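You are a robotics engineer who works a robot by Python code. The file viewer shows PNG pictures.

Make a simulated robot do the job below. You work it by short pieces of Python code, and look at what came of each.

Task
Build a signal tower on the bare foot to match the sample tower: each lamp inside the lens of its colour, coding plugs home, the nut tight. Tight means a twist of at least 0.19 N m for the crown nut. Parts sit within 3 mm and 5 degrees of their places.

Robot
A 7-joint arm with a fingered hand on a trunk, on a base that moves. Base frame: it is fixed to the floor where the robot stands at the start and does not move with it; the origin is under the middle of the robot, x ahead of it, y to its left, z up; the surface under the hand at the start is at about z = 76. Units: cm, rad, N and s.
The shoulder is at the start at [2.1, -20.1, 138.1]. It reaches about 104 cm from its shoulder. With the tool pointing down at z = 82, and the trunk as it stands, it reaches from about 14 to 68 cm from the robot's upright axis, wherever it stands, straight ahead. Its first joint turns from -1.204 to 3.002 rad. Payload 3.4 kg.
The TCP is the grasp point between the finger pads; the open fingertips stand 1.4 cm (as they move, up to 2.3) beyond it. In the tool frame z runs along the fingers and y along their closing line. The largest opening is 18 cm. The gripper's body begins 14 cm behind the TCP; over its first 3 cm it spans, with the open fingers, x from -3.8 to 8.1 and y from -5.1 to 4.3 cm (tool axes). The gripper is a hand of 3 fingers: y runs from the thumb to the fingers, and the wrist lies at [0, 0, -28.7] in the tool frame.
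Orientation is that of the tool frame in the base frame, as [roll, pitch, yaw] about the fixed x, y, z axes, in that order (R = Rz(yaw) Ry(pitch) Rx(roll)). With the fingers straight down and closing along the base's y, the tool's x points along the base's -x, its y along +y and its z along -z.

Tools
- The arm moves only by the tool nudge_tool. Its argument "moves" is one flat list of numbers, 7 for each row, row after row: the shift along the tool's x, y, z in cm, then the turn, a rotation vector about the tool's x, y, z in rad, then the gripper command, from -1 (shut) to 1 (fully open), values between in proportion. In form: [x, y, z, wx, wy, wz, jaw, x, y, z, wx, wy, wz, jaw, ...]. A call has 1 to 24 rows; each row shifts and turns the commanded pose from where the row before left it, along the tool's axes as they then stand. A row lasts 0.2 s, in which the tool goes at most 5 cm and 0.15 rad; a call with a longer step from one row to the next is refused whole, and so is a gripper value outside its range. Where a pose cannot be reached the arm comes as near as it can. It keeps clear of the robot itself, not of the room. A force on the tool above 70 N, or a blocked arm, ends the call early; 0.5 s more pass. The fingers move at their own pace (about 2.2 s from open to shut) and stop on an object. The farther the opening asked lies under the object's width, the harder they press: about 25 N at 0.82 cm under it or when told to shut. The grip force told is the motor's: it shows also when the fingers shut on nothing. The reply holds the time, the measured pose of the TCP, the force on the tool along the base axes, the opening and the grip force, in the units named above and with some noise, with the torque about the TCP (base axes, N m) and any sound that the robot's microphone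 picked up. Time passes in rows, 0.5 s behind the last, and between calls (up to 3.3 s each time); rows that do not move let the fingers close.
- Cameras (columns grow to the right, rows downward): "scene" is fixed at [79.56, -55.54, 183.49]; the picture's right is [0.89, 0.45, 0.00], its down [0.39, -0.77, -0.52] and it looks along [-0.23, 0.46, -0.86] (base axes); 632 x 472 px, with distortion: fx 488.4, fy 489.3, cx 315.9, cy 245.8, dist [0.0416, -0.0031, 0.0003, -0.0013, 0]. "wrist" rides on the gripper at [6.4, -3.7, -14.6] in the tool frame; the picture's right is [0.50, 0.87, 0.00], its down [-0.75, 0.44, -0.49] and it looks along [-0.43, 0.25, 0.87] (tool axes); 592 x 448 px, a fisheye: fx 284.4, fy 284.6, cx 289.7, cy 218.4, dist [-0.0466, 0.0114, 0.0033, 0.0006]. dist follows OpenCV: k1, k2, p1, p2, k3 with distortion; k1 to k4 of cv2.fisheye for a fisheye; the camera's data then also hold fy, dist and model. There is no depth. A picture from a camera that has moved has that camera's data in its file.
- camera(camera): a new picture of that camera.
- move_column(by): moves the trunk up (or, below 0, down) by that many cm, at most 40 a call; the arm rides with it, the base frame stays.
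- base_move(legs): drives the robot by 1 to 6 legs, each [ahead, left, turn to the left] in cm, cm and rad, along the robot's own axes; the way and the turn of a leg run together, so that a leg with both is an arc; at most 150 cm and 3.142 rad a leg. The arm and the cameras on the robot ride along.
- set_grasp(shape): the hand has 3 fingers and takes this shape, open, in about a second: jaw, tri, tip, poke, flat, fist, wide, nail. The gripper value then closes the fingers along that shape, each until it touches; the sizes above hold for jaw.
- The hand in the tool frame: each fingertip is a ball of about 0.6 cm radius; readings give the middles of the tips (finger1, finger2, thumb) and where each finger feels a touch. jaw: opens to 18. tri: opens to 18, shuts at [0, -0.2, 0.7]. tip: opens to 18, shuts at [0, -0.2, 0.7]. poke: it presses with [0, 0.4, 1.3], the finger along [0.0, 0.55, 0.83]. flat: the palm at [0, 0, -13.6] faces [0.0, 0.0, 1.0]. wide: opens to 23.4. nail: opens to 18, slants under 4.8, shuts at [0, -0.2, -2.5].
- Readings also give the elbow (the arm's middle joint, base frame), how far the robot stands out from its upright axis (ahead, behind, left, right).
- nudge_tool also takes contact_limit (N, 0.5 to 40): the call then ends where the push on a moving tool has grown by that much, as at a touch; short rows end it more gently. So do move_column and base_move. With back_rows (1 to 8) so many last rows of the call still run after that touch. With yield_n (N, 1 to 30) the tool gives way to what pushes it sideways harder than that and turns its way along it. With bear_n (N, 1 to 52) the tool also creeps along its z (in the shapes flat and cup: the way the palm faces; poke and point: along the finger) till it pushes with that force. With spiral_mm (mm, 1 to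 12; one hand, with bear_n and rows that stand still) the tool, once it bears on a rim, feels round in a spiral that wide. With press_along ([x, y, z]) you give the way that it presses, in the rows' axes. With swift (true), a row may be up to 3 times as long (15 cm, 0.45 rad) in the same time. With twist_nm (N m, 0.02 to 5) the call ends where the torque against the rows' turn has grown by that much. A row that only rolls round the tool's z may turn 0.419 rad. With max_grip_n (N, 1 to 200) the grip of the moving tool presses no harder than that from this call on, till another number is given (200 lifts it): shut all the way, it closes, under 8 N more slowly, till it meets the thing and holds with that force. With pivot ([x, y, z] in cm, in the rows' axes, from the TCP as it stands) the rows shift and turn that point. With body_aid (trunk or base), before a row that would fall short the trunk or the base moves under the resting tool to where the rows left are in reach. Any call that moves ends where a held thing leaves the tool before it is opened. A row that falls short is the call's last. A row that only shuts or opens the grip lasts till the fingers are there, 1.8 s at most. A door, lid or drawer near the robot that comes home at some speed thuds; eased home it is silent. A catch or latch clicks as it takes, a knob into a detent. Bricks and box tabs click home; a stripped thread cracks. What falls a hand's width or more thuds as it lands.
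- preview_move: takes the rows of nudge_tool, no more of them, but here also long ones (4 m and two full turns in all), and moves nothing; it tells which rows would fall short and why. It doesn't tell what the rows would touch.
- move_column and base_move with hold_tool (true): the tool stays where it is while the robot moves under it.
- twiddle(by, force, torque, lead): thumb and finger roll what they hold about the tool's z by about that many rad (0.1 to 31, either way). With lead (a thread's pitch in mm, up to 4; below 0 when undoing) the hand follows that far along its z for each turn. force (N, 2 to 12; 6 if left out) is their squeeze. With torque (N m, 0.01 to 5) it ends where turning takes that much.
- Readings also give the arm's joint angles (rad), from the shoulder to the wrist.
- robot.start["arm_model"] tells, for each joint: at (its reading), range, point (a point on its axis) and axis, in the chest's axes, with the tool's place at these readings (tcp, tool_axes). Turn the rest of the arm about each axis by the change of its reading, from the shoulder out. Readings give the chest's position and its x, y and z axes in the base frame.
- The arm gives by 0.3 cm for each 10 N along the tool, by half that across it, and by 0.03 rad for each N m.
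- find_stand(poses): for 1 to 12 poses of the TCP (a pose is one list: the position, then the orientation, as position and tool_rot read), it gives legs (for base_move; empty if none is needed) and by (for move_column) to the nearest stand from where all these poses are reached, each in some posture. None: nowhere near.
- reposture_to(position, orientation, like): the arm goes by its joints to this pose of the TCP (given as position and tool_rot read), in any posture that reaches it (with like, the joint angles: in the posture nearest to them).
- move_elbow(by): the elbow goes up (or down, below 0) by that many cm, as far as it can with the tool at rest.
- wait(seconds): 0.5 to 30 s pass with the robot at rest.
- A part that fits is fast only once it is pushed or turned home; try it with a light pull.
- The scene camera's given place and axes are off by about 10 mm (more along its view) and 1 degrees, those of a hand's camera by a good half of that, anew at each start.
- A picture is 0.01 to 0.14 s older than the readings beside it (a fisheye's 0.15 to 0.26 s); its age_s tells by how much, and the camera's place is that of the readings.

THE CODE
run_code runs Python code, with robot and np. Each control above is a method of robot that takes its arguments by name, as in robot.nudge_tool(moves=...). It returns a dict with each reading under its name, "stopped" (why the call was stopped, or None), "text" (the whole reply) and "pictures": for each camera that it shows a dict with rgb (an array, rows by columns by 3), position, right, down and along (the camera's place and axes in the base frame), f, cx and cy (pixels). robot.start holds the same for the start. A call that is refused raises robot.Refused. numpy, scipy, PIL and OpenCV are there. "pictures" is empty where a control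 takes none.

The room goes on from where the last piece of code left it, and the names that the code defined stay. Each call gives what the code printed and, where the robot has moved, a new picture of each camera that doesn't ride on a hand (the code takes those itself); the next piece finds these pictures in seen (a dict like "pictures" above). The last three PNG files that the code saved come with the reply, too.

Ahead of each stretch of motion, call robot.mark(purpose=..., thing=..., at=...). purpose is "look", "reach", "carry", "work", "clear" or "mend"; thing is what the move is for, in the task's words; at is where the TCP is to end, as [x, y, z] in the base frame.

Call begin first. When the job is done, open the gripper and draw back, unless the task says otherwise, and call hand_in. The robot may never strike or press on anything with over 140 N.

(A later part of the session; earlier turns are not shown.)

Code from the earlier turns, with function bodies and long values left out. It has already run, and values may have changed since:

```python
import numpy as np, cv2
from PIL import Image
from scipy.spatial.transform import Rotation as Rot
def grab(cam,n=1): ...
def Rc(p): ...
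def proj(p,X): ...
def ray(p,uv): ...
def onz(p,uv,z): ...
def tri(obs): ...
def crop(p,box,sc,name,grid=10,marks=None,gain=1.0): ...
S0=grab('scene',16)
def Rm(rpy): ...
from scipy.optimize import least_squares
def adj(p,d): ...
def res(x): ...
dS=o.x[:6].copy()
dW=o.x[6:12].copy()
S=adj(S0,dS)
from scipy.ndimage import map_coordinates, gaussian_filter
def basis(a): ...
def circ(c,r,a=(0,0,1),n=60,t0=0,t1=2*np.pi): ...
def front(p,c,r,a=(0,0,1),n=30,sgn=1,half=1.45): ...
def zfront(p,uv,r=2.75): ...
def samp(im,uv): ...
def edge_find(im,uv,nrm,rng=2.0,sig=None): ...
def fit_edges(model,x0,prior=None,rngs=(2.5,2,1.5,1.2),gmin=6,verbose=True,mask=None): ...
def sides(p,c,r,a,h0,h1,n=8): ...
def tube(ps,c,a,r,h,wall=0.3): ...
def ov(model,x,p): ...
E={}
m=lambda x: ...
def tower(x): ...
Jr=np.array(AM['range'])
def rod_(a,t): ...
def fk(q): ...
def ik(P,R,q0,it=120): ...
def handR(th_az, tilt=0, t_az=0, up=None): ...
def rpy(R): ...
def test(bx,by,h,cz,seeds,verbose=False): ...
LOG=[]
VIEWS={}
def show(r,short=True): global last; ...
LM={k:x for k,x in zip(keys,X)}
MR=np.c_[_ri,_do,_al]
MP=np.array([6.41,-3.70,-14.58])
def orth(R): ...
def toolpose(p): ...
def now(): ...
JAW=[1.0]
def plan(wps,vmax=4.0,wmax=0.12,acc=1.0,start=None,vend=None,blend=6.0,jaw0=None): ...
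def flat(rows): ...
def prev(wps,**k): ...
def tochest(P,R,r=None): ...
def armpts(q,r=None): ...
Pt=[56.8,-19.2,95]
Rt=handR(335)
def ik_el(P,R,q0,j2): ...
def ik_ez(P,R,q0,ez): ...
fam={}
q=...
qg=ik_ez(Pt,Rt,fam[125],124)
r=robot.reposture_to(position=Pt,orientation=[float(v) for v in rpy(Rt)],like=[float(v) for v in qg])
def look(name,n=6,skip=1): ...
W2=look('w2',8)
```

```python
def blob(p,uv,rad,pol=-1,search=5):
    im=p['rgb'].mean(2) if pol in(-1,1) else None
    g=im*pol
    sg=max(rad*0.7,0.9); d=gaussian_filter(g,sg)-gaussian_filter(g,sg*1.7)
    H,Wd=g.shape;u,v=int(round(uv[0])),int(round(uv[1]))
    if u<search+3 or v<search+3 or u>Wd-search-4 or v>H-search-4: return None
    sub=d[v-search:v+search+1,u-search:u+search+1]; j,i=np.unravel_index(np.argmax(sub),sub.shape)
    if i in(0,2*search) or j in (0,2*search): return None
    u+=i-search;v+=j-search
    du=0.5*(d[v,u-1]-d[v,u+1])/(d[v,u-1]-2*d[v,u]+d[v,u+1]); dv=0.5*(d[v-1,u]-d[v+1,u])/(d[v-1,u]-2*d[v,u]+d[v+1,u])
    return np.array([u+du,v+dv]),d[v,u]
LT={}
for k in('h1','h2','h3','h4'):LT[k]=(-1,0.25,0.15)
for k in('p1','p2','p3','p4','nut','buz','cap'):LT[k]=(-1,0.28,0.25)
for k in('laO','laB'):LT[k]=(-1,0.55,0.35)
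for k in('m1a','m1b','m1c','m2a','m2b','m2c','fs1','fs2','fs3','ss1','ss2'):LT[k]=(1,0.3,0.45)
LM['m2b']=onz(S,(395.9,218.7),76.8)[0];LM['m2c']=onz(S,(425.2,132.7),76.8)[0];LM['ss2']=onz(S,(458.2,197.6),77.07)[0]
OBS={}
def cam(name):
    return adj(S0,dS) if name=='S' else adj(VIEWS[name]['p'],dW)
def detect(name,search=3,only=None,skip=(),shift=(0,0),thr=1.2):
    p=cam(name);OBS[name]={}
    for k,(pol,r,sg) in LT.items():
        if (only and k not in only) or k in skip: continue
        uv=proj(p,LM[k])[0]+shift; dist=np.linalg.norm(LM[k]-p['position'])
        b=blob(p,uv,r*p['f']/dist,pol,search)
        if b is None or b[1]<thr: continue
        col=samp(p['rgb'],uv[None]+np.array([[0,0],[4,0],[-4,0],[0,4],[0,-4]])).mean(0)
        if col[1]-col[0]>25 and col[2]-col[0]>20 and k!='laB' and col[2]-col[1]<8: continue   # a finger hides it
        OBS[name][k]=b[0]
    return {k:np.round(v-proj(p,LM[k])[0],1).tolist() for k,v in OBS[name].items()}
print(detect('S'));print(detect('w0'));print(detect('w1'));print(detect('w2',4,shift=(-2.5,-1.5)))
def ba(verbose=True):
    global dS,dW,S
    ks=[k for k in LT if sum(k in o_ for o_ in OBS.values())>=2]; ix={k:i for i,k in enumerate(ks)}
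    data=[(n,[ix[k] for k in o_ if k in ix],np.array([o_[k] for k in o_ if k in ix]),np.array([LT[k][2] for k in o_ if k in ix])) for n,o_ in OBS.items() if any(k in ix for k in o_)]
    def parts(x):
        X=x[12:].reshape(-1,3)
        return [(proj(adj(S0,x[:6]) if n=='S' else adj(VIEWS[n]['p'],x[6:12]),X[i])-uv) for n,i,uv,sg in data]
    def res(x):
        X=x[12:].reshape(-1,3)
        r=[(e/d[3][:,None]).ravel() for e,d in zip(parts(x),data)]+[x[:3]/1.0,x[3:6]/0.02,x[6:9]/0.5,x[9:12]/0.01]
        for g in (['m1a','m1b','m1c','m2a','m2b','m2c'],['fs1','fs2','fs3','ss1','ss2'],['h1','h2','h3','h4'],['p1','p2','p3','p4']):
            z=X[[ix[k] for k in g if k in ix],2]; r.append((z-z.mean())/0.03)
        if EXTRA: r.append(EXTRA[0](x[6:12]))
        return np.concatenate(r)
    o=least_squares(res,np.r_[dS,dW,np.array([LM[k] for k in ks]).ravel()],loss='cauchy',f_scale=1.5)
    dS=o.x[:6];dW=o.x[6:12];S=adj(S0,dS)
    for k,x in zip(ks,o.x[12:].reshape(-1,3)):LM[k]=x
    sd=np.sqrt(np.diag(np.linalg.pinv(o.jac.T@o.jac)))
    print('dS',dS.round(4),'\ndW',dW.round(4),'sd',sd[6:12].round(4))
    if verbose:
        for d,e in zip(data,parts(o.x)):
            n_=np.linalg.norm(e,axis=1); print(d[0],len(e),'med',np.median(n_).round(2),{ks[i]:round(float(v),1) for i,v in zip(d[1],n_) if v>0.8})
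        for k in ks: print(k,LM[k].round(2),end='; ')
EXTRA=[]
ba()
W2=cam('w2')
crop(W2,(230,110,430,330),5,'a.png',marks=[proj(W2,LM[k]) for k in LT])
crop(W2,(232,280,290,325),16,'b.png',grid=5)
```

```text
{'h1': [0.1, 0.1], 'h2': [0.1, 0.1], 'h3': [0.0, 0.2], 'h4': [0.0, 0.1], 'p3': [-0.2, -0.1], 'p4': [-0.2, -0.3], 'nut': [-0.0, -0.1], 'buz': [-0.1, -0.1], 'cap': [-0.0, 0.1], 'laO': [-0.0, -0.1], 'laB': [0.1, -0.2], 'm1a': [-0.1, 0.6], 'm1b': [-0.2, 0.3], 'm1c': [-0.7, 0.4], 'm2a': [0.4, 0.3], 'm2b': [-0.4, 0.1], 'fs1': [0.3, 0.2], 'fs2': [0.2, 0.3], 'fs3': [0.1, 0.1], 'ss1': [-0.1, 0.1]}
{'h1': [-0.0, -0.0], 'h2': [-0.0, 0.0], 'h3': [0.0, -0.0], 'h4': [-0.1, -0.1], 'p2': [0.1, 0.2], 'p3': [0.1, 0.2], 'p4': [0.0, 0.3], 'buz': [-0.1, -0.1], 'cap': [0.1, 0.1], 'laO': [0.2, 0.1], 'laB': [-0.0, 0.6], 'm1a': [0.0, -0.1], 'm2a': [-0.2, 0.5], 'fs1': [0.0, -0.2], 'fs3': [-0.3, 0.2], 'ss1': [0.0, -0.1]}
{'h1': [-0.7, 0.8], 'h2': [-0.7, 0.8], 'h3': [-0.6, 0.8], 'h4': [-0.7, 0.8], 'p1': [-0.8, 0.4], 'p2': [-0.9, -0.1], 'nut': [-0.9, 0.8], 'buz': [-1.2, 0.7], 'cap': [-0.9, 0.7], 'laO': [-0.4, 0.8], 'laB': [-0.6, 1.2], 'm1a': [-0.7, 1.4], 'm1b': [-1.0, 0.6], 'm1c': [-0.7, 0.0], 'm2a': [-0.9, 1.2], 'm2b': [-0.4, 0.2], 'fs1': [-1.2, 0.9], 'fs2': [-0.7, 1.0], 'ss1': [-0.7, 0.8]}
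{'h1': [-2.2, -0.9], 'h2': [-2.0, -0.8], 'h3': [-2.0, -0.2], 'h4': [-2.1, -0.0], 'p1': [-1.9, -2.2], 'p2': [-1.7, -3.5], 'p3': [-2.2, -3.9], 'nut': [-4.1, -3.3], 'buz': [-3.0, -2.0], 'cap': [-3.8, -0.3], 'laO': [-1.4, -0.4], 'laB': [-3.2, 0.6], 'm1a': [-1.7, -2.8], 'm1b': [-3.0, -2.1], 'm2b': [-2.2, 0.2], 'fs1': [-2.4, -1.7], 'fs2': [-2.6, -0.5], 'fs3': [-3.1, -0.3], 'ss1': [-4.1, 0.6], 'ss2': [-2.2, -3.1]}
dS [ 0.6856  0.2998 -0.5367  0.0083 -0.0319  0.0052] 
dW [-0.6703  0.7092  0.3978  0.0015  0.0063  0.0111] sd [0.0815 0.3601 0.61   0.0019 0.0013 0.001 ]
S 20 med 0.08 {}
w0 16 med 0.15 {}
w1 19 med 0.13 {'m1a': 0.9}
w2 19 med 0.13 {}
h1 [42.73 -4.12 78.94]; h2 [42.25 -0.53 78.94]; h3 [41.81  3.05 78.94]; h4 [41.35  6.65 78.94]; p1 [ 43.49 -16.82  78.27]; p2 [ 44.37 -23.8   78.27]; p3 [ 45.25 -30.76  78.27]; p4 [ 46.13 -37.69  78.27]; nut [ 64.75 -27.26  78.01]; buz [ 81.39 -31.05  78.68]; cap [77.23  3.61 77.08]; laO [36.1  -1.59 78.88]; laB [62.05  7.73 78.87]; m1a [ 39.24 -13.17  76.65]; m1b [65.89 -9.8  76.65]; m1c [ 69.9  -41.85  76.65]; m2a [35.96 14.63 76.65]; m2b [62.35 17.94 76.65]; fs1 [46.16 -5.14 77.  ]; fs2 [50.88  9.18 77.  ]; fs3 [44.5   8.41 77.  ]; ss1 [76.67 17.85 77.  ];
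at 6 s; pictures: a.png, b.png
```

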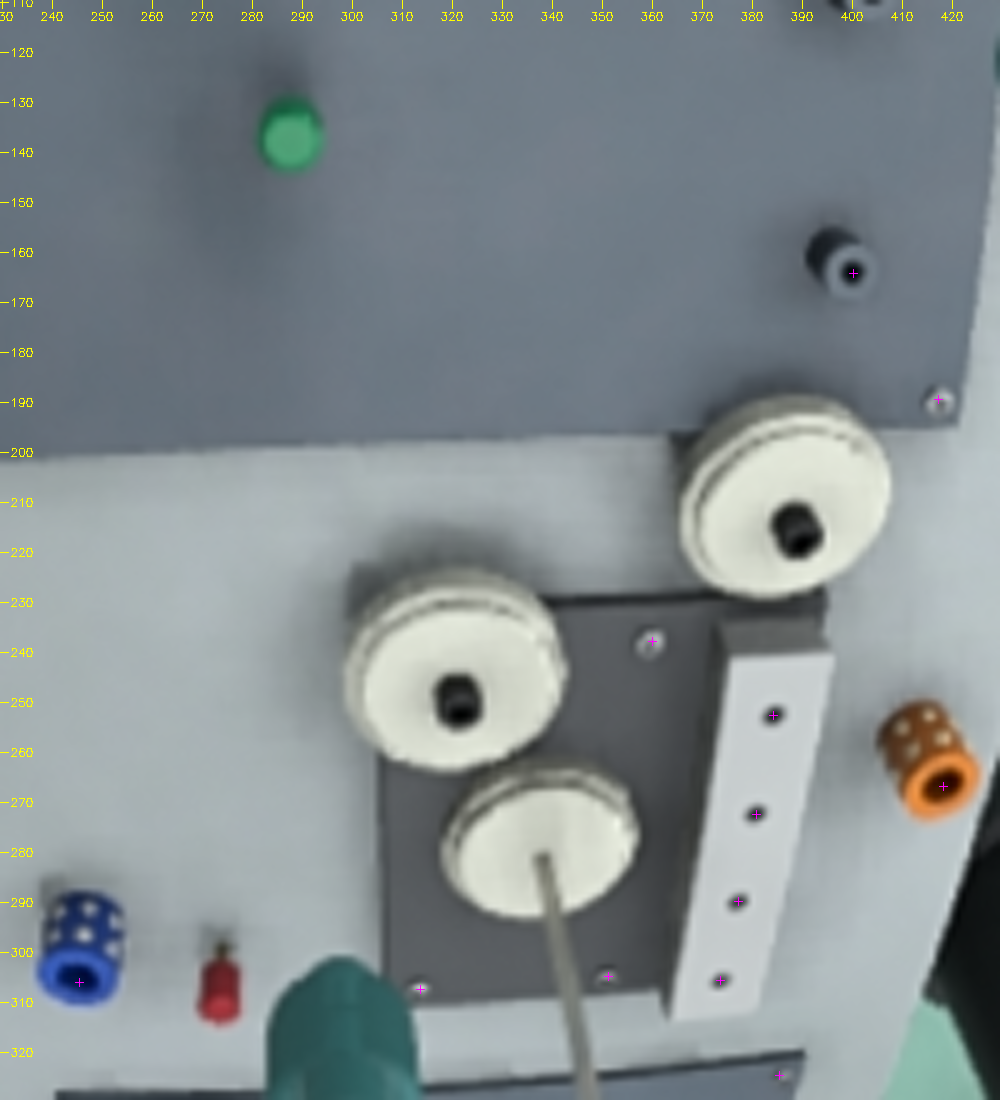

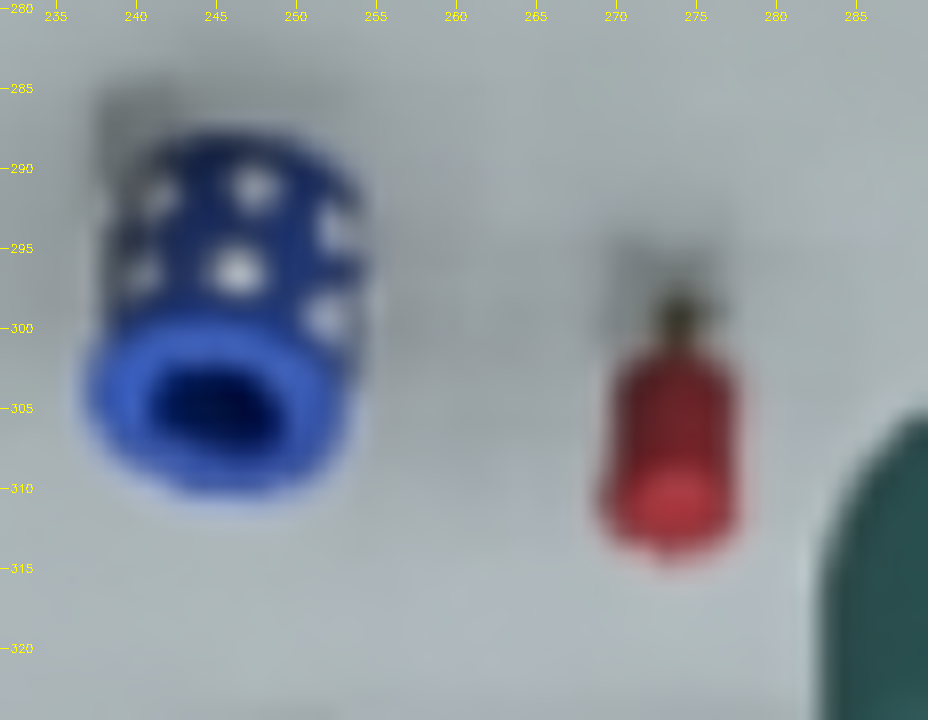

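```python
def toolcam(p=None):
    # the wrist camera expressed in the tool frame
    q=dict(p if p is not None else VIEWS['w2']['p']); q['position']=MP.copy(); q['right'],q['down'],q['along']=MR.T; return adj(q,dW)
TC=toolcam(); print(TC['position'].round(2))
ft=np.array(last['fingertips'])
def ballmarks(p,c,r=0.6): return proj(p,circ(c,r,np.array(c)-p['position'],24))
a_=crop(TC,(105,95,175,165),8,None,marks=[ballmarks(TC,c) for c in ft]);b_=crop(TC,(420,95,490,165),8,None,marks=[ballmarks(TC,c) for c in ft]);c_=crop(TC,(265,285,335,355),8,None,marks=[ballmarks(TC,c) for c in ft])
Image.fromarray(np.hstack([a_,c_,b_])).save('a.png')
def solid(ps,c,a,r,h,n=24,bottom=True):
    a=np.array([a[0],a[1],1.0]);a/=np.linalg.norm(a); c=np.array(c); out=[]
    for p in ps:
        out+=[(p,front(p,c+h*a,r,a,n,sgn=-1))]+[(p,q) for q in sides(p,c,r,a,0.15*h,0.85*h,5)]
        if bottom: out.append((p,front(p,c,r,a,n)))
    return out
W0c,W1c,W2c=cam('w0'),cam('w1'),cam('w2')
m=lambda x:solid([S,W0c,W1c,W2c],x[:3],(0,0),x[3],x[4])
E['plG']=fit_edges(m,[57.4,-18.8,77.8,0.65,1.8],rngs=(2,1.5,1.2))
crop(W2c,(270,120,305,155),14,'b.png',grid=5,marks=ov(m,E['plG'],W2c))
E['plR']=fit_edges(m,[57.5,8.5,77.3,0.65,1.8],rngs=(2,1.5,1.2))
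crop(W2c,(260,285,290,320),14,'c.png',grid=5,marks=ov(m,E['plR'],W2c))
```

```text
[  5.37  -3.87 -14.58]
fit [ 57.355 -18.84   77.726   0.566   1.911] sd [0.011 0.012 0.057 0.011 0.08 ] medres px 0.2 n 222
fit [57.569  8.486 77.387  0.66   1.599] sd [0.009 0.032 0.044 0.011 0.043] medres px 0.18 n 230
at 6 s; pictures: a.png, b.png, c.png
```

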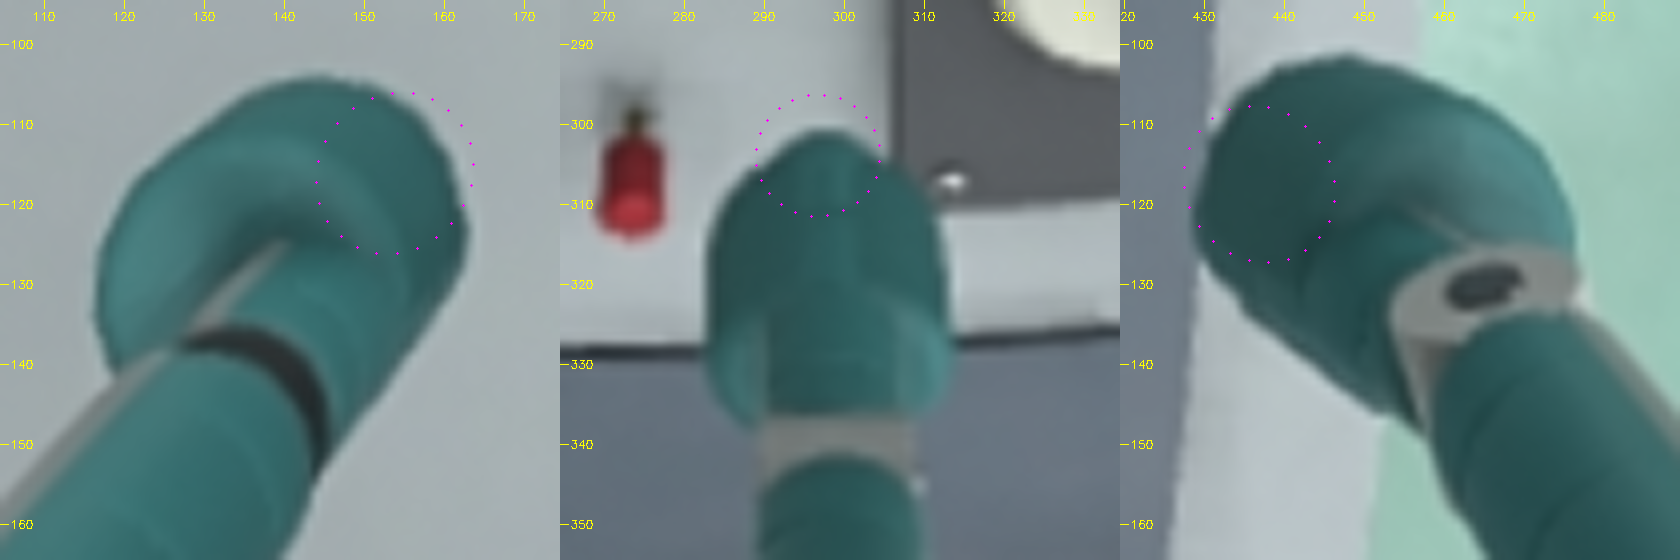

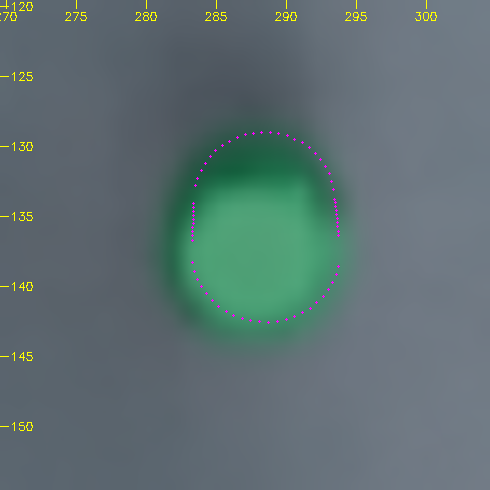

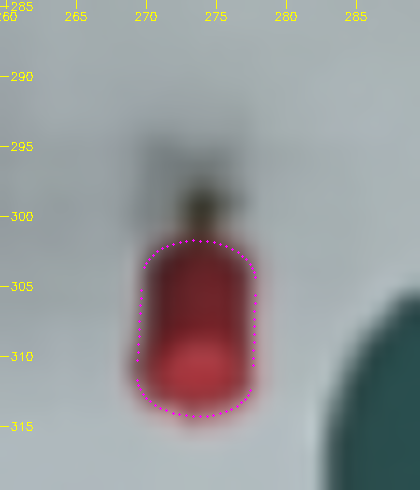

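```python
EXTRA[:]=[lambda d:np.array([((MP+MR@d[:3])[2]+14.23)/0.02])]
ba(False); TC=toolcam(); print(TC['position'].round(2))
def jw(w): return w/9.0-1
def go(wps,kw=None,quiet=False,**k):
    rows,_=plan(wps,**k); kw=kw or {}
    for i in range(0,len(rows),24):
        r=robot.nudge_tool(moves=flat(rows[i:i+24]),**kw); JAW[0]=float(rows[i:i+24][-1,6])
        if r['stopped']: break
    if not quiet: print(len(rows),'rows; stopped',r['stopped']); show(r)
    else:
        global last; last=r; LOG.append(r)
        if r['stopped']: show(r)
    return r
robot.mark(purpose='reach',thing='green coding plug',at=[57.35,-18.84,79.4])
r=go([([57.35,-18.84,83.0],handR(315),jw(3.6))],vmax=1.8,acc=0.7)
Wc=look('w3',8); Wc=cam('w3'); TC=toolcam(VIEWS['w3']['p'])
print(toolpose(VIEWS['w3']['p'])[0], rpy(toolpose(VIEWS['w3']['p'])[1]),rpy(handR(315)))
crop(Wc,(0,0,592,448),2,'a.png',grid=50,marks=[proj(Wc,LM[k]) for k in LT])
ft=np.array(last['fingertips'])
crop(TC,(215,130,375,290),6,'b.png',marks=[ballmarks(TC,c) for c in ft]+[proj(TC,[[0,0,z] for z in (0,1,2,3,4,5)])])
```

```text
dS [ 0.6832  0.4479 -0.2435  0.008  -0.0319  0.0052] 
dW [-0.6698  0.536   0.7038  0.0015  0.0063  0.0111] sd [0.0815 0.0939 0.0555 0.0019 0.0013 0.001 ]
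[  5.37  -3.87 -14.23]
9 rows; stopped None
clock: 8.5
position: [57.22, -18.92, 83.22]
tool_rot: [-3.138, 0.005, -2.353]
contact_force: [0.5, 0.4, -0.3]
torque: [0.02, 0.0, -0.01]
grip_width: 3.69
grip_force: 0.0
fingertips: [[2.06, 1.25, 0.72], [-2.18, 1.19, 0.74], [0.05, -2.35, 0.72]]
joint angles: [-0.182, 0.986, 0.0, 1.77, -2.183, 1.496, 1.091]
elbow: [24.6, -32.85, 116.47]
joints allow a turn about the tool's z of: [2.443, -4.189]
trunk travel left (down, up): [-48.7, 5.6]
[ 57.21098372 -18.61638254  83.11828767] [-3.13876036  0.00290902 -2.35416532] [ 3.14159265  0.         -2.35619449]
at 9 s; pictures: scene, a.png, b.png
```

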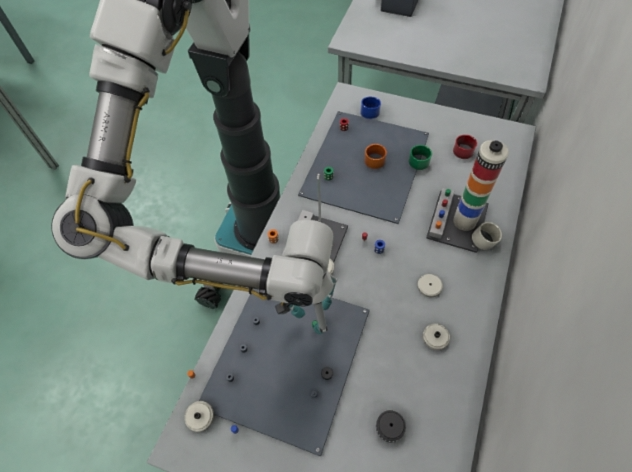

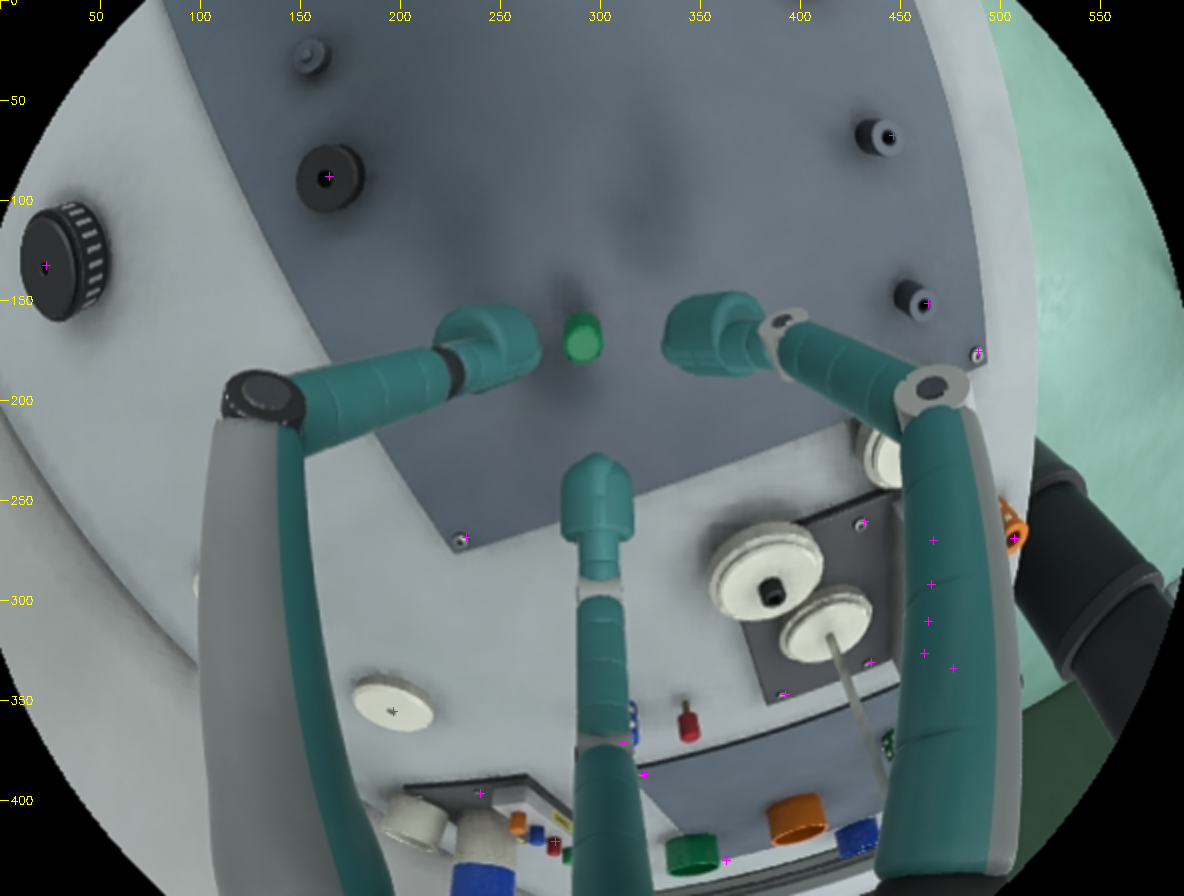

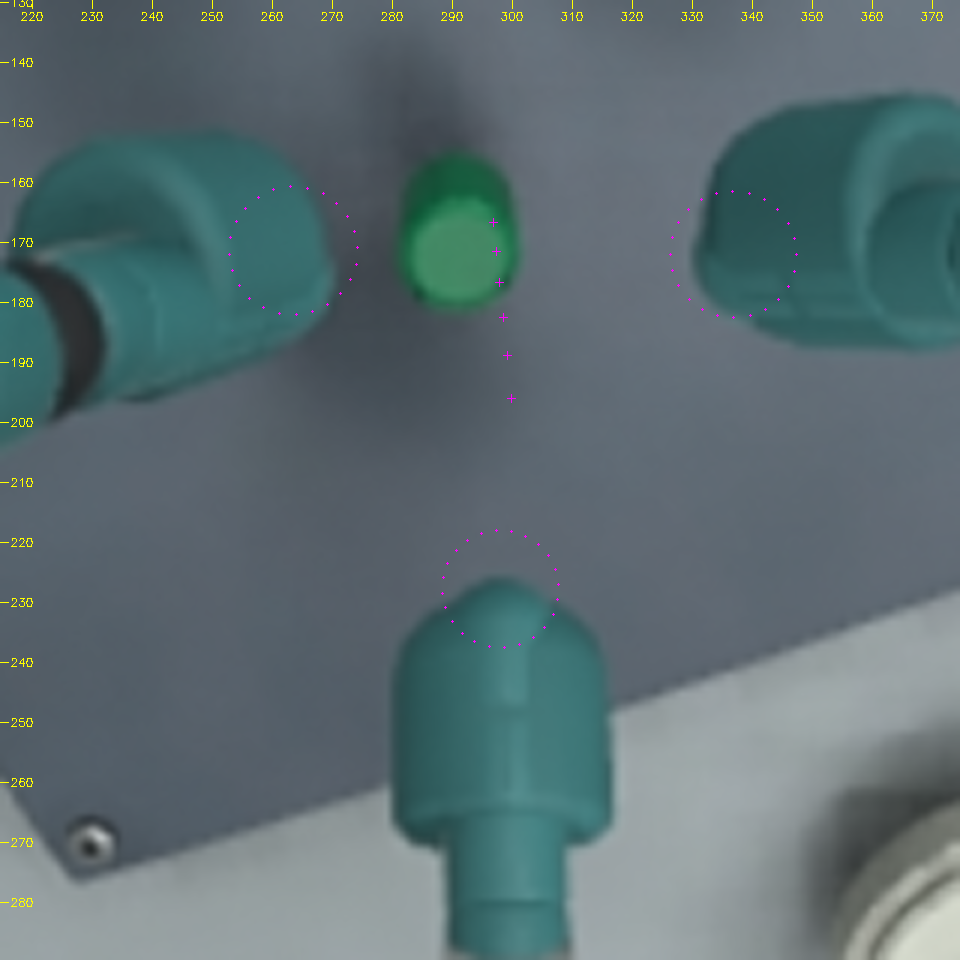

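```python
from scipy.sparse import lil_matrix
VP={}   # per-view correction of the tool pose (base axes)
def viewpose(name,d=None):
    P,R=toolpose(VIEWS[name]['p']); d=VP.get(name,np.zeros(6)) if d is None else d
    return P+d[:3],Rot.from_rotvec(d[3:]).as_matrix()@R
def camat(p,P,R,dw=None):
    q=dict(p); q['position']=P+R@MP; q['right'],q['down'],q['along']=(R@MR).T; return adj(q,dW if dw is None else dw)
def cam(name):
    return adj(S0,dS) if name=='S' else camat(VIEWS[name]['p'],*viewpose(name))
def poseprior(name,d):
    P,R=viewpose(name,d); r=VIEWS[name]['r']
    return np.r_[d[:3]/0.09,d[3:]/0.0015,(P-r['position'])/0.09,Rot.from_matrix(R@Rm(r['tool_rot']).T).as_rotvec()/0.002]
def ba(verbose=True):
    global dS,dW,S
    ks=[k for k in LT if sum(k in o_ for o_ in OBS.values())>=2]; ix={k:i for i,k in enumerate(ks)}
    data=[(n,[ix[k] for k in o_ if k in ix],np.array([o_[k] for k in o_ if k in ix]),np.array([LT[k][2] for k in o_ if k in ix])) for n,o_ in OBS.items() if any(k in ix for k in o_)]
    vs=[d[0] for d in data if d[0]!='S']; nv=12+6*len(vs)
    def parts(x):
        X=x[nv:].reshape(-1,3);V=dict(zip(vs,x[12:nv].reshape(-1,6)))
        return [(proj(adj(S0,x[:6]) if n=='S' else camat(VIEWS[n]['p'],*viewpose(n,V[n]),x[6:12]),X[i])-uv) for n,i,uv,sg in data]
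    def res(x):
        X=x[nv:].reshape(-1,3)
        r=[(e/d[3][:,None]).ravel() for e,d in zip(parts(x),data)]+[x[:3]/1.0,x[3:6]/0.02,x[6:9]/0.6,x[9:12]/0.01]
        r+=[poseprior(n,d) for n,d in zip(vs,x[12:nv].reshape(-1,6))]
        for g in (['m1a','m1b','m1c','m2a','m2b','m2c'],['fs1','fs2','fs3','ss1','ss2'],['h1','h2','h3','h4'],['p1','p2','p3','p4']):
            z=X[[ix[k] for k in g if k in ix],2]; r.append((z-z.mean())/0.03)
        if EXTRA: r.append(EXTRA[0](x[6:12]))
        return np.concatenate(r)
    o=least_squares(res,np.r_[dS,dW,np.array([VP.get(n,np.zeros(6)) for n in vs]).ravel(),np.array([LM[k] for k in ks]).ravel()],loss='soft_l1',f_scale=2,max_nfev=15,x_scale='jac')
    dS=o.x[:6];dW=o.x[6:12];S=adj(S0,dS)
    for n,d in zip(vs,o.x[12:nv].reshape(-1,6)):VP[n]=d
    for k,x in zip(ks,o.x[nv:].reshape(-1,3)):LM[k]=x
    sd=np.sqrt(np.diag(np.linalg.pinv(o.jac.T@o.jac)))
    print('dW',dW.round(4),'sd',sd[6:12].round(4),'cam in tool',(MP+MR@dW[:3]).round(2))
    if verbose:
        for d,e in zip(data,parts(o.x)):
            n=d[0];n_=np.linalg.norm(e,axis=1); print(n,len(e),'med',np.median(n_).round(2),{ks[i]:round(float(v),1) for i,v in zip(d[1],n_) if v>0.9},'' if n=='S' else (VP[n][:3].round(2).tolist(),(VP[n][3:]*1000).round(1).tolist(),(viewpose(n)[0]-VIEWS[n]['r']['position']).round(2).tolist()))
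        for k in ks: print(k,LM[k].round(2),end='; ')
        print()
print(detect('w3',5,only=['p1','p2','nut','buz','cap','m1a','m1b','fs1','fs2','fs3']))
ba()
W0c,W1c,W2c,W3c=[cam(n) for n in('w0','w1','w2','w3')]
m=lambda x:solid([S,W1c,W2c,W3c],x[:3],(0,0),x[3],x[4])
E['plG']=fit_edges(m,[57.35,-18.84,77.4,0.65,1.8],rngs=(3,2,1.5,1.2))
print('hand',viewpose('w3')[0].round(2))
crop(W3c,(265,145,315,195),14,'b.png',grid=5,marks=ov(m,E['plG'],W3c))
crop(W3c,(320,250,460,380),7,'a.png',marks=[proj(W3c,LM[k]) for k in LT])
```

```text
{'p1': [-1.9, 0.9], 'p2': [-2.1, 1.1], 'nut': [-2.2, 1.4], 'buz': [-0.7, 1.2], 'cap': [-1.2, 0.2], 'm1a': [-0.6, 1.4], 'm1b': [-1.4, 0.6], 'fs1': [-1.9, 1.1]}
dW [-0.4182  0.3468  0.5969 -0.0004  0.0011  0.0077] sd [0.1289 0.1129 0.0658 0.0018 0.0026 0.0034] cam in tool [  5.69  -3.76 -14.23]
S 20 med 0.1 {} 
w0 16 med 0.07 {} ([0.09, 0.01, 0.08], [-0.6, -1.2, -0.3], [-0.05, 0.0, -0.05])
w1 19 med 0.19 {} ([0.02, -0.11, 0.03], [0.2, -0.1, 0.1], [-0.04, 0.05, -0.01])
w2 19 med 0.09 {} ([0.05, -0.01, -0.0], [-1.6, -0.5, 0.3], [-0.02, 0.02, -0.08])
w3 8 med 0.11 {} ([-0.01, -0.12, 0.07], [0.4, -0.5, 0.4], [-0.02, 0.18, -0.03])
h1 [42.8  -4.45 78.68]; h2 [42.33 -0.88 78.68]; h3 [41.88  2.69 78.69]; h4 [41.43  6.27 78.68]; p1 [ 43.58 -17.09  78.01]; p2 [ 44.46 -24.02  78.01]; p3 [ 45.34 -30.94  78.01]; p4 [ 46.23 -37.85  78.01]; nut [ 64.74 -27.47  77.86]; buz [ 81.33 -31.23  78.62]; cap [77.14  3.25 77.07]; laO [36.2  -1.92 78.58]; laB [62.02  7.33 78.76]; m1a [ 39.38 -13.49  76.54]; m1b [ 65.85 -10.08  76.53]; m1c [ 69.9  -42.01  76.54]; m2a [36.14 14.08 76.54]; m2b [62.32 17.49 76.54]; fs1 [46.27 -5.51 76.86]; fs2 [50.93  8.75 76.86]; fs3 [44.59  7.93 76.86]; ss1 [76.62 17.49 76.87]; 
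fit [ 57.362 -19.081  77.688   0.583   1.807] sd [0.009 0.017 0.073 0.011 0.087] medres px 0.32 n 213
hand [ 57.2  -18.74  83.19]
at 9 s; pictures: b.png, a.png
```

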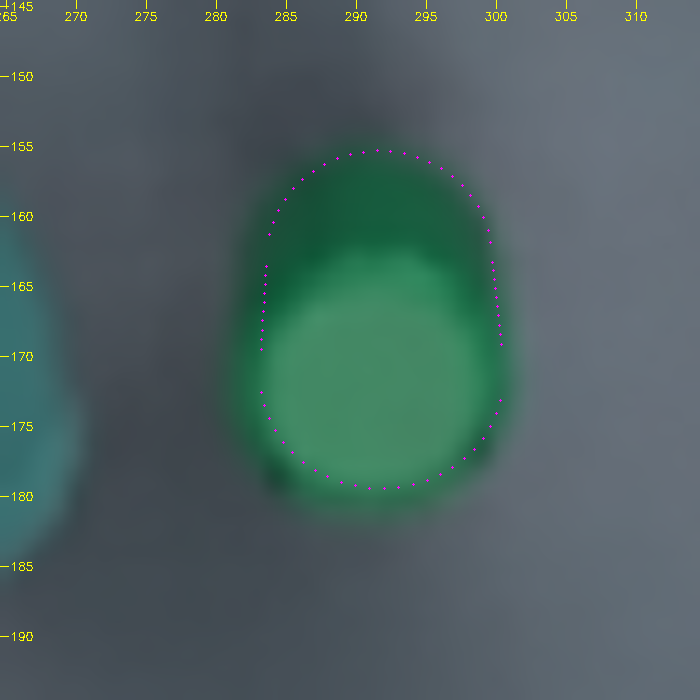

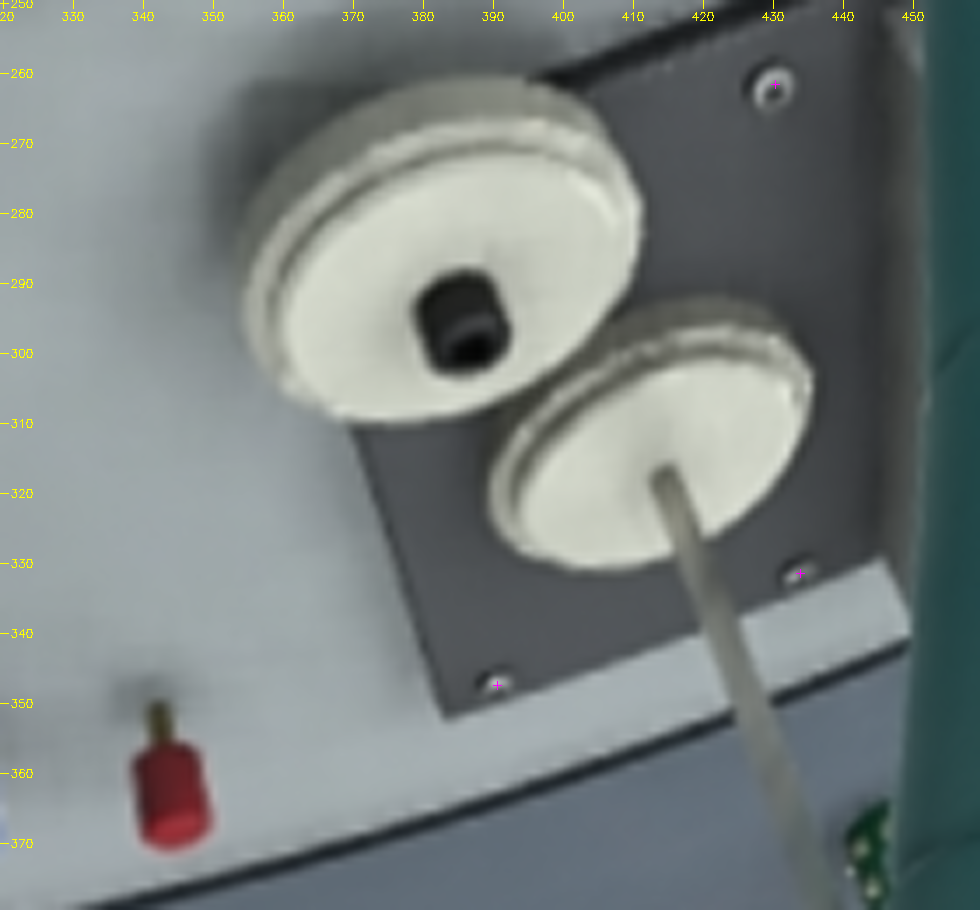

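```python
r=go([([57.36,-19.08,79.3],handR(315),jw(2.8))],vmax=1.2,acc=0.6,start=viewpose('w3'))
look('w4',6)
def locate(name,search=4,only=None,verbose=True):
    "refine one view's tool pose from the known landmarks"
    VP[name]=np.zeros(6)
    r=VIEWS[name]['r']; VP[name][:3]=0.5*(np.array(r['position'])-toolpose(VIEWS[name]['p'])[0])
    detect(name,search,only=only); o_=OBS[name]
    if len(o_)==0: return viewpose(name)
    for it in range(2):
        ks=list(o_); uv=np.array([o_[k] for k in ks]);Xs=np.array([LM[k] for k in ks]);sg=np.array([LT[k][2] for k in ks])*1.3
        er=lambda d:proj(camat(VIEWS[name]['p'],*viewpose(name,d)),Xs)-uv
        o=least_squares(lambda d:np.r_[(er(d)/sg[:,None]).ravel(),poseprior(name,d)],VP[name],loss='cauchy',f_scale=1.5,x_scale=[1,1,1,.02,.02,.02]); VP[name]=o.x
        e=np.linalg.norm(er(o.x),axis=1)
        if it==0:
            for k,v in zip(ks,e):
                if v>1.3: del o_[k]
            if not o_: break
    if verbose: print(name,'at',viewpose(name)[0].round(2),'tilt',(viewpose(name)[1][:2,2]*-1).round(3),'corr',VP[name][:3].round(2),{k:round(float(v),1) for k,v in zip(ks,e)})
    return viewpose(name)
locate('w4',only=['p1','p2','nut','buz','cap','m1a','m1b'])
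Wc=cam('w4');TC=toolcam(VIEWS['w4']['p']);ft=np.array(last['fingertips'])
m=lambda x:solid([Wc],[x[0],x[1],77.65],(0,0),x[2],1.8)
x=fit_edges(m,[57.36,-19.08,0.65],rngs=(3,2,1.5))
P,R=viewpose('w4'); print('plug in tool',R.T@(np.array([x[0],x[1],78.5])-P))
crop(TC,(235,140,365,270),7,'b.png',marks=[ballmarks(TC,c) for c in ft]+[proj(TC,[[0,0,z] for z in (0,1,2)])]+ov(m,x,Wc))
```

```text
5 rows; stopped None
clock: 10.2
position: [57.47, -19.24, 79.22]
tool_rot: [3.139, -0.005, -2.354]
contact_force: [0.0, -0.3, 0.9]
torque: [-0.01, -0.02, -0.01]
grip_width: 2.92
grip_force: 0.1
fingertips: [[1.75, 0.96, 0.63], [-1.67, 0.97, 0.63], [0.02, -2.01, 0.75]]
joint angles: [-0.154, 0.929, -0.044, 1.677, -2.239, 1.45, 1.038]
elbow: [24.4, -31.33, 114.62]
joints allow a turn about the tool's z of: [2.443, -4.189]
trunk travel left (down, up): [-48.7, 5.6]
w4 at [ 57.39 -19.12  79.33] tilt [0.005 0.002] corr [-0.14  0.06  0.07] {'p1': 0.2, 'p2': 0.3, 'nut': 0.2, 'cap': 0.2, 'm1a': 1.0, 'm1b': 0.0}
fit [ 57.395 -19.009   0.615] sd [0.006 0.008 0.005] medres px 0.17 n 44
plug in tool [-0.08454672  0.07760046  0.83031027]
at 10 s; pictures: scene, b.png
```

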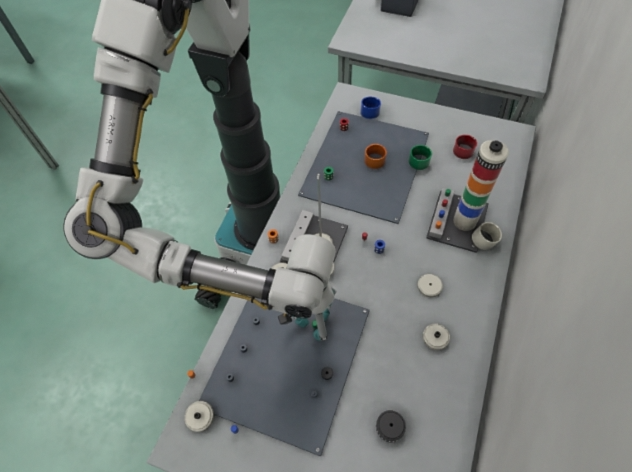

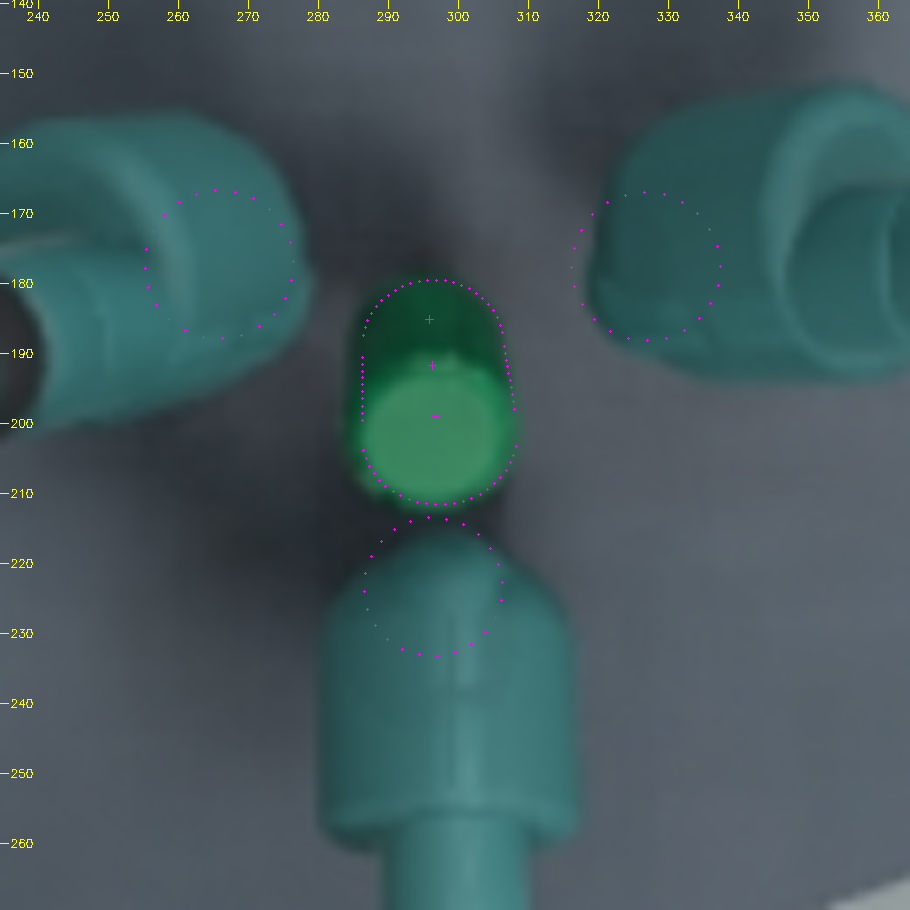

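```python
def grip(w=None,n=None,rows=1,**kw):
    j=-1.0 if w is None else jw(w)
    if n is not None: kw['max_grip_n']=n
    r=robot.nudge_tool(moves=[0,0,0,0,0,0,j]*rows,**kw); JAW[0]=j; print('stopped',r['stopped']); show(r); return r
r=grip(None,6)
look('w5',6); locate('w5',only=['p1','p2','nut','buz','cap','m1a','m1b'])
TC=toolcam(VIEWS['w5']['p']);ft=np.array(last['fingertips'])
crop(TC,(235,140,365,270),7,'b.png',marks=[ballmarks(TC,c) for c in ft]+[proj(TC,[[0,0,z] for z in (0,1,2)])])
```

```text
stopped None
clock: 11.6
position: [57.45, -19.25, 79.21]
tool_rot: [3.14, -0.007, -2.354]
contact_force: [-0.1, -0.2, 0.2]
mean force: [-0.11, 0.05, 0.16]
torque: [0.02, -0.02, 0.0]
grip_width: 1.17
grip_force: 6.4
fingertips: [[1.08, 0.56, 0.7], [-0.97, 0.58, 0.75], [0.05, -0.89, 0.65]]
touch: [[0.71, 0.34, 0.67], [-0.7, 0.37, 0.57], [-0.01, -0.52, 0.71]]
joint angles: [-0.154, 0.929, -0.044, 1.677, -2.239, 1.45, 1.038]
elbow: [24.49, -31.21, 114.61]
joints allow a turn about the tool's z of: [2.443, -4.189]
trunk travel left (down, up): [-48.7, 5.6]
w5 at [ 57.4  -19.15  79.25] tilt [0.005 0.003] corr [-0.12  0.04  0.01] {'p1': 0.2, 'p2': 0.3, 'nut': 0.2, 'cap': 0.3, 'm1a': 1.0, 'm1b': 0.5}
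at 12 s; pictures: scene, b.png
```

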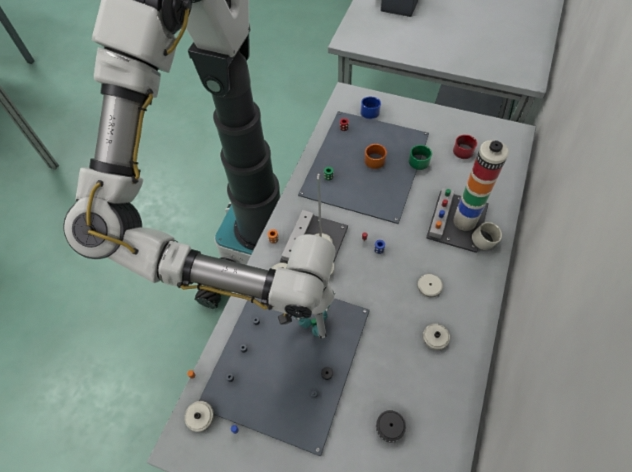

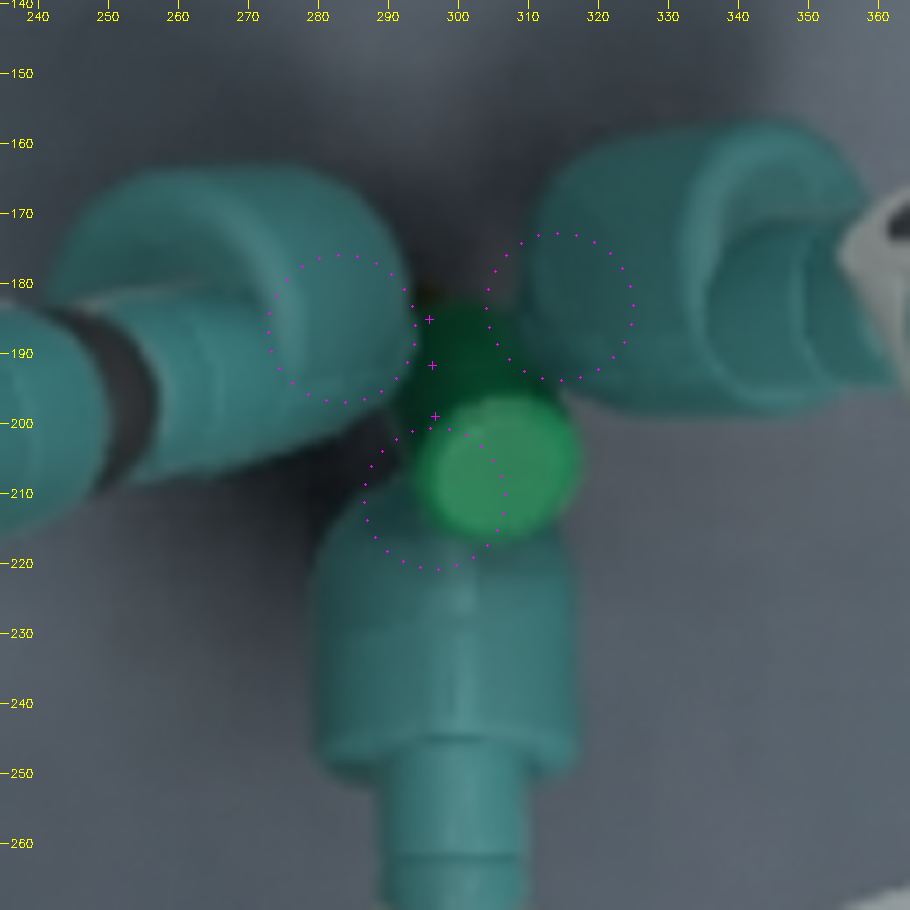

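```python
def onplane(p,uv,n,d):
    r=ray(p,uv)[0]; return p['position']+r*(d-p['position']@n)/(r@n)
for nm,u,d in (('knuckle open',(91,189),0.85),('distal open',(137,143),0.3),('knuckle 3.6',(131,196),0.85),('distal 3.6',(226,186),0.3),('pad back open',(117,133),0),('pad back 3.6',(217,172),0)):
    print(nm,onplane(TC,u,np.array([1.,0,0]),d).round(2))
# rod axis from edges in the views
def rodmodel(ps,z0=79.5,z1=102):
    def m(x):
        a=np.array([x[2],x[3],1.]); c=np.array([x[0],x[1],78.0])
        return [(p,q) for p,(za,zb) in ps for q in sides(p,c,x[4],a,za-78,zb-78,24)]
    return m
W0c,W1c,W2c,W3c=[cam(n) for n in('w0','w1','w2','w3')]
m=rodmodel([(S,(78.7,102)),(W0c,(78.7,102)),(W2c,(78.7,101)),(W3c,(78.7,87))])
RODF=fit_edges(m,[48.3,1.5,0,0,0.3],rngs=(2.5,1.5,1.2),gmin=3)
print(tri([(S,(318,173.3)),(W0c,(480,284))]))
crop(W2c,(320,260,390,448),5,'a.png',marks=ov(m,RODF,W2c))
crop(S0,(305,165,335,250),12,'b.png',grid=5,marks=[proj(S,[[RODF[0],RODF[1],z] for z in (78,102,103,104,105)])])
```

```text
knuckle open [ 0.85 -7.36 -8.25]
distal open [ 0.3  -8.37 -3.2 ]
knuckle 3.6 [ 0.85 -6.25 -7.63]
distal 3.6 [ 0.3  -3.8  -3.12]
pad back open [ 0.   -9.89 -2.57]
pad back 3.6 [ 0.   -4.51 -1.55]
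fit [48.249  1.691  0.     0.002  0.277] sd [0.02  0.065 0.001 0.004 0.006] medres px 0.1 n 143
(array([ 48.24733031,   1.72974154, 104.42151843]), [array([0.1, 0.4]), array([0.4, 0.1])])
at 12 s; pictures: a.png, b.png
```

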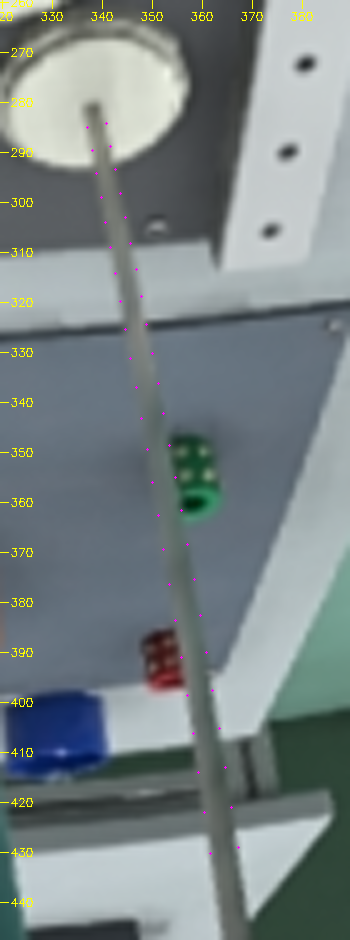

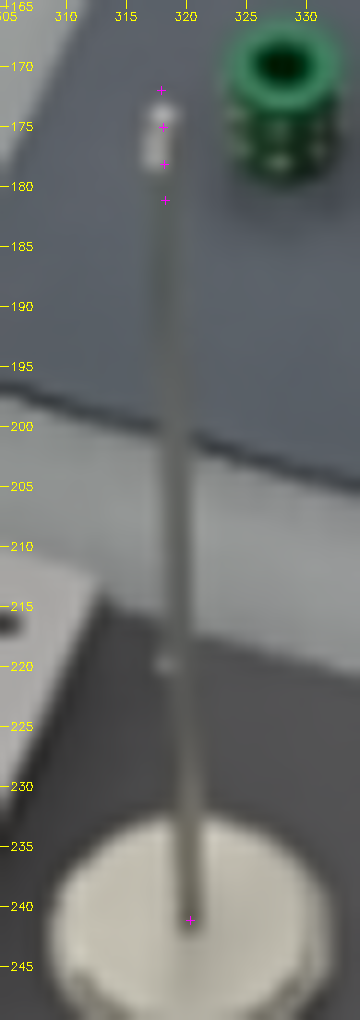

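```python
ROD=np.array([48.25,1.70]); RTOP=104.45
SAMP=np.array([78.6,24.7])
def handspheres(w):
    rt=w/2+0.58; out=[]
    for az in (30,150,270):
        e=np.array([np.cos(np.radians(az)),np.sin(np.radians(az)),0]); z=np.array([0,0,1.])
        K=(6.0+0.16*(rt-1))*e-7.7*z; D=(2.9+0.64*(rt-1))*e-3.1*z; Tp=rt*e+0.7*z; B=3.0*e-16*z
        for a,b,r in((B,K,1.15),(K,D,0.85),(D,Tp,0.6)):
            for t in np.linspace(0,1,7): out.append([*(a+(b-a)*t),r])
        u=(Tp-D)/np.linalg.norm(Tp-D); n=np.cross(np.cross(u,e),u); n/=np.linalg.norm(n)
        for t in (0.6,1.4): out.append([*(Tp-u*t+0.5*n),1.12])
    for z in np.arange(-13.9,-24,-1.0):
        for az in range(0,360,10):
            r=3.75/np.cos(np.radians((az+30)%60-30))-0.3; out.append([r*np.cos(np.radians(az)),r*np.sin(np.radians(az)),z,0.3])
    for x in np.arange(-3,3.1,0.5):
        for y in np.arange(-3,3.1,0.5):
            if x*x+y*y<12.5: out.append([x,y,-13.9,0.3])
    out+=[[6.4,-3.7,-15.3,1.9],[6.9,-4,-17,1.9],[5,-2.9,-18,1.3],[0,0,-28.7,6.0],[0,0,-25,4.8]]
    return np.array(out)
def dcyl(Sp,c,r,z0,z1):
    dr=np.hypot(Sp[:,0]-c[0],Sp[:,1]-c[1])-r; dz=np.maximum(Sp[:,2]-z1,z0-Sp[:,2])
    return np.where((dr<0)&(dz<0),np.maximum(dr,dz),np.hypot(np.maximum(dr,0),np.maximum(dz,0)))-Sp[:,3]
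OBST={'rod':(ROD,0.3,77,RTOP),'sample':(SAMP,3.0,77,105.3)}
def track(poses,q=None):
    q=np.array(last['joint angles'] if q is None else q,float); out=[]
    for P,R in poses:
        Pc,Rc_=tochest(P,R)
        for it in range(6):
            p,Rq,pts,axs=fk(q); e=np.r_[(Pc-p)/30,Rot.from_matrix(Rc_@Rq.T).as_rotvec()]
            J=np.r_[np.cross(axs,p-pts).T/30,axs.T]; q=np.clip(q+J.T@np.linalg.solve(J@J.T+0.002*np.eye(6),e),Jr[:,0],Jr[:,1])
        out.append(q.copy())
    return out
def clear(wps,extra=None,**k):
    rows,poses=plan(wps,**k); qs=track(poses); res={}
    ob=dict(OBST); ob.update(extra or {})
    for i,((P,R),row,q) in enumerate(zip(poses,rows,qs)):
        H=handspheres((row[6]+1)*9); H[:,:3]=P+H[:,:3]@R.T
        pts=armpts(q)[2]; A=np.array([[*(pts[a]+(pts[b]-pts[a])*t),r] for a,b,r in((1,3,6.5),(3,5,5.5)) for t in np.linspace(0,1,14)]+[[*pts[3],8]])
        for nm,Sp in(('hand',H),('arm',A)):
            ds={n:dcyl(Sp,*o_).min() for n,o_ in ob.items()}
            ds['wall']=((np.array([93.0,21,0])-Sp[:,:3])@np.array([0.991,0.136,0])-Sp[:,3]).min(); ds['table']=(Sp[:,2]-Sp[:,3]).min()-76.2
            for n,d in ds.items():
                if d<res.get((nm,n),(99,))[0]: res[(nm,n)]=(d,i)
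    print(len(rows),'rows; clearances',{a+'-'+b:(round(float(d),1),i) for (a,b),(d,i) in res.items() if d<8},'end q',qs[-1].round(2),'elbow',armpts(qs[-1])[2][3].round(0))
    if len(rows)<=24: print(robot.preview_move(moves=flat(rows))['text'].split('\n')[0])
    else:
        rr,_=plan(wps,**{**k,'vmax':8,'wmax':0.3,'acc':3}); print(robot.preview_move(moves=flat(rr[:24]))['text'].split('\n')[0])
h4=LM['h4']
wps=[([57.4,-19.15,85],),([39,-10,87],handR(290)),([37.5,3,86],handR(277,6,277)),([h4[0],h4[1],83.0],handR(277,9,277))]
clear(wps,vmax=3.5,start=viewpose('w5'))
```

```text
16 rows; clearances {'hand-rod': (2.1, 15), 'hand-table': (2.5, 0), 'arm-rod': (3.6, 15)} end q [-0.35  0.54 -0.11  2.26 -2.53  1.7   2.04] elbow [ 15. -21. 106.]
every row is in reach
at 12 s; pictures: scene
```

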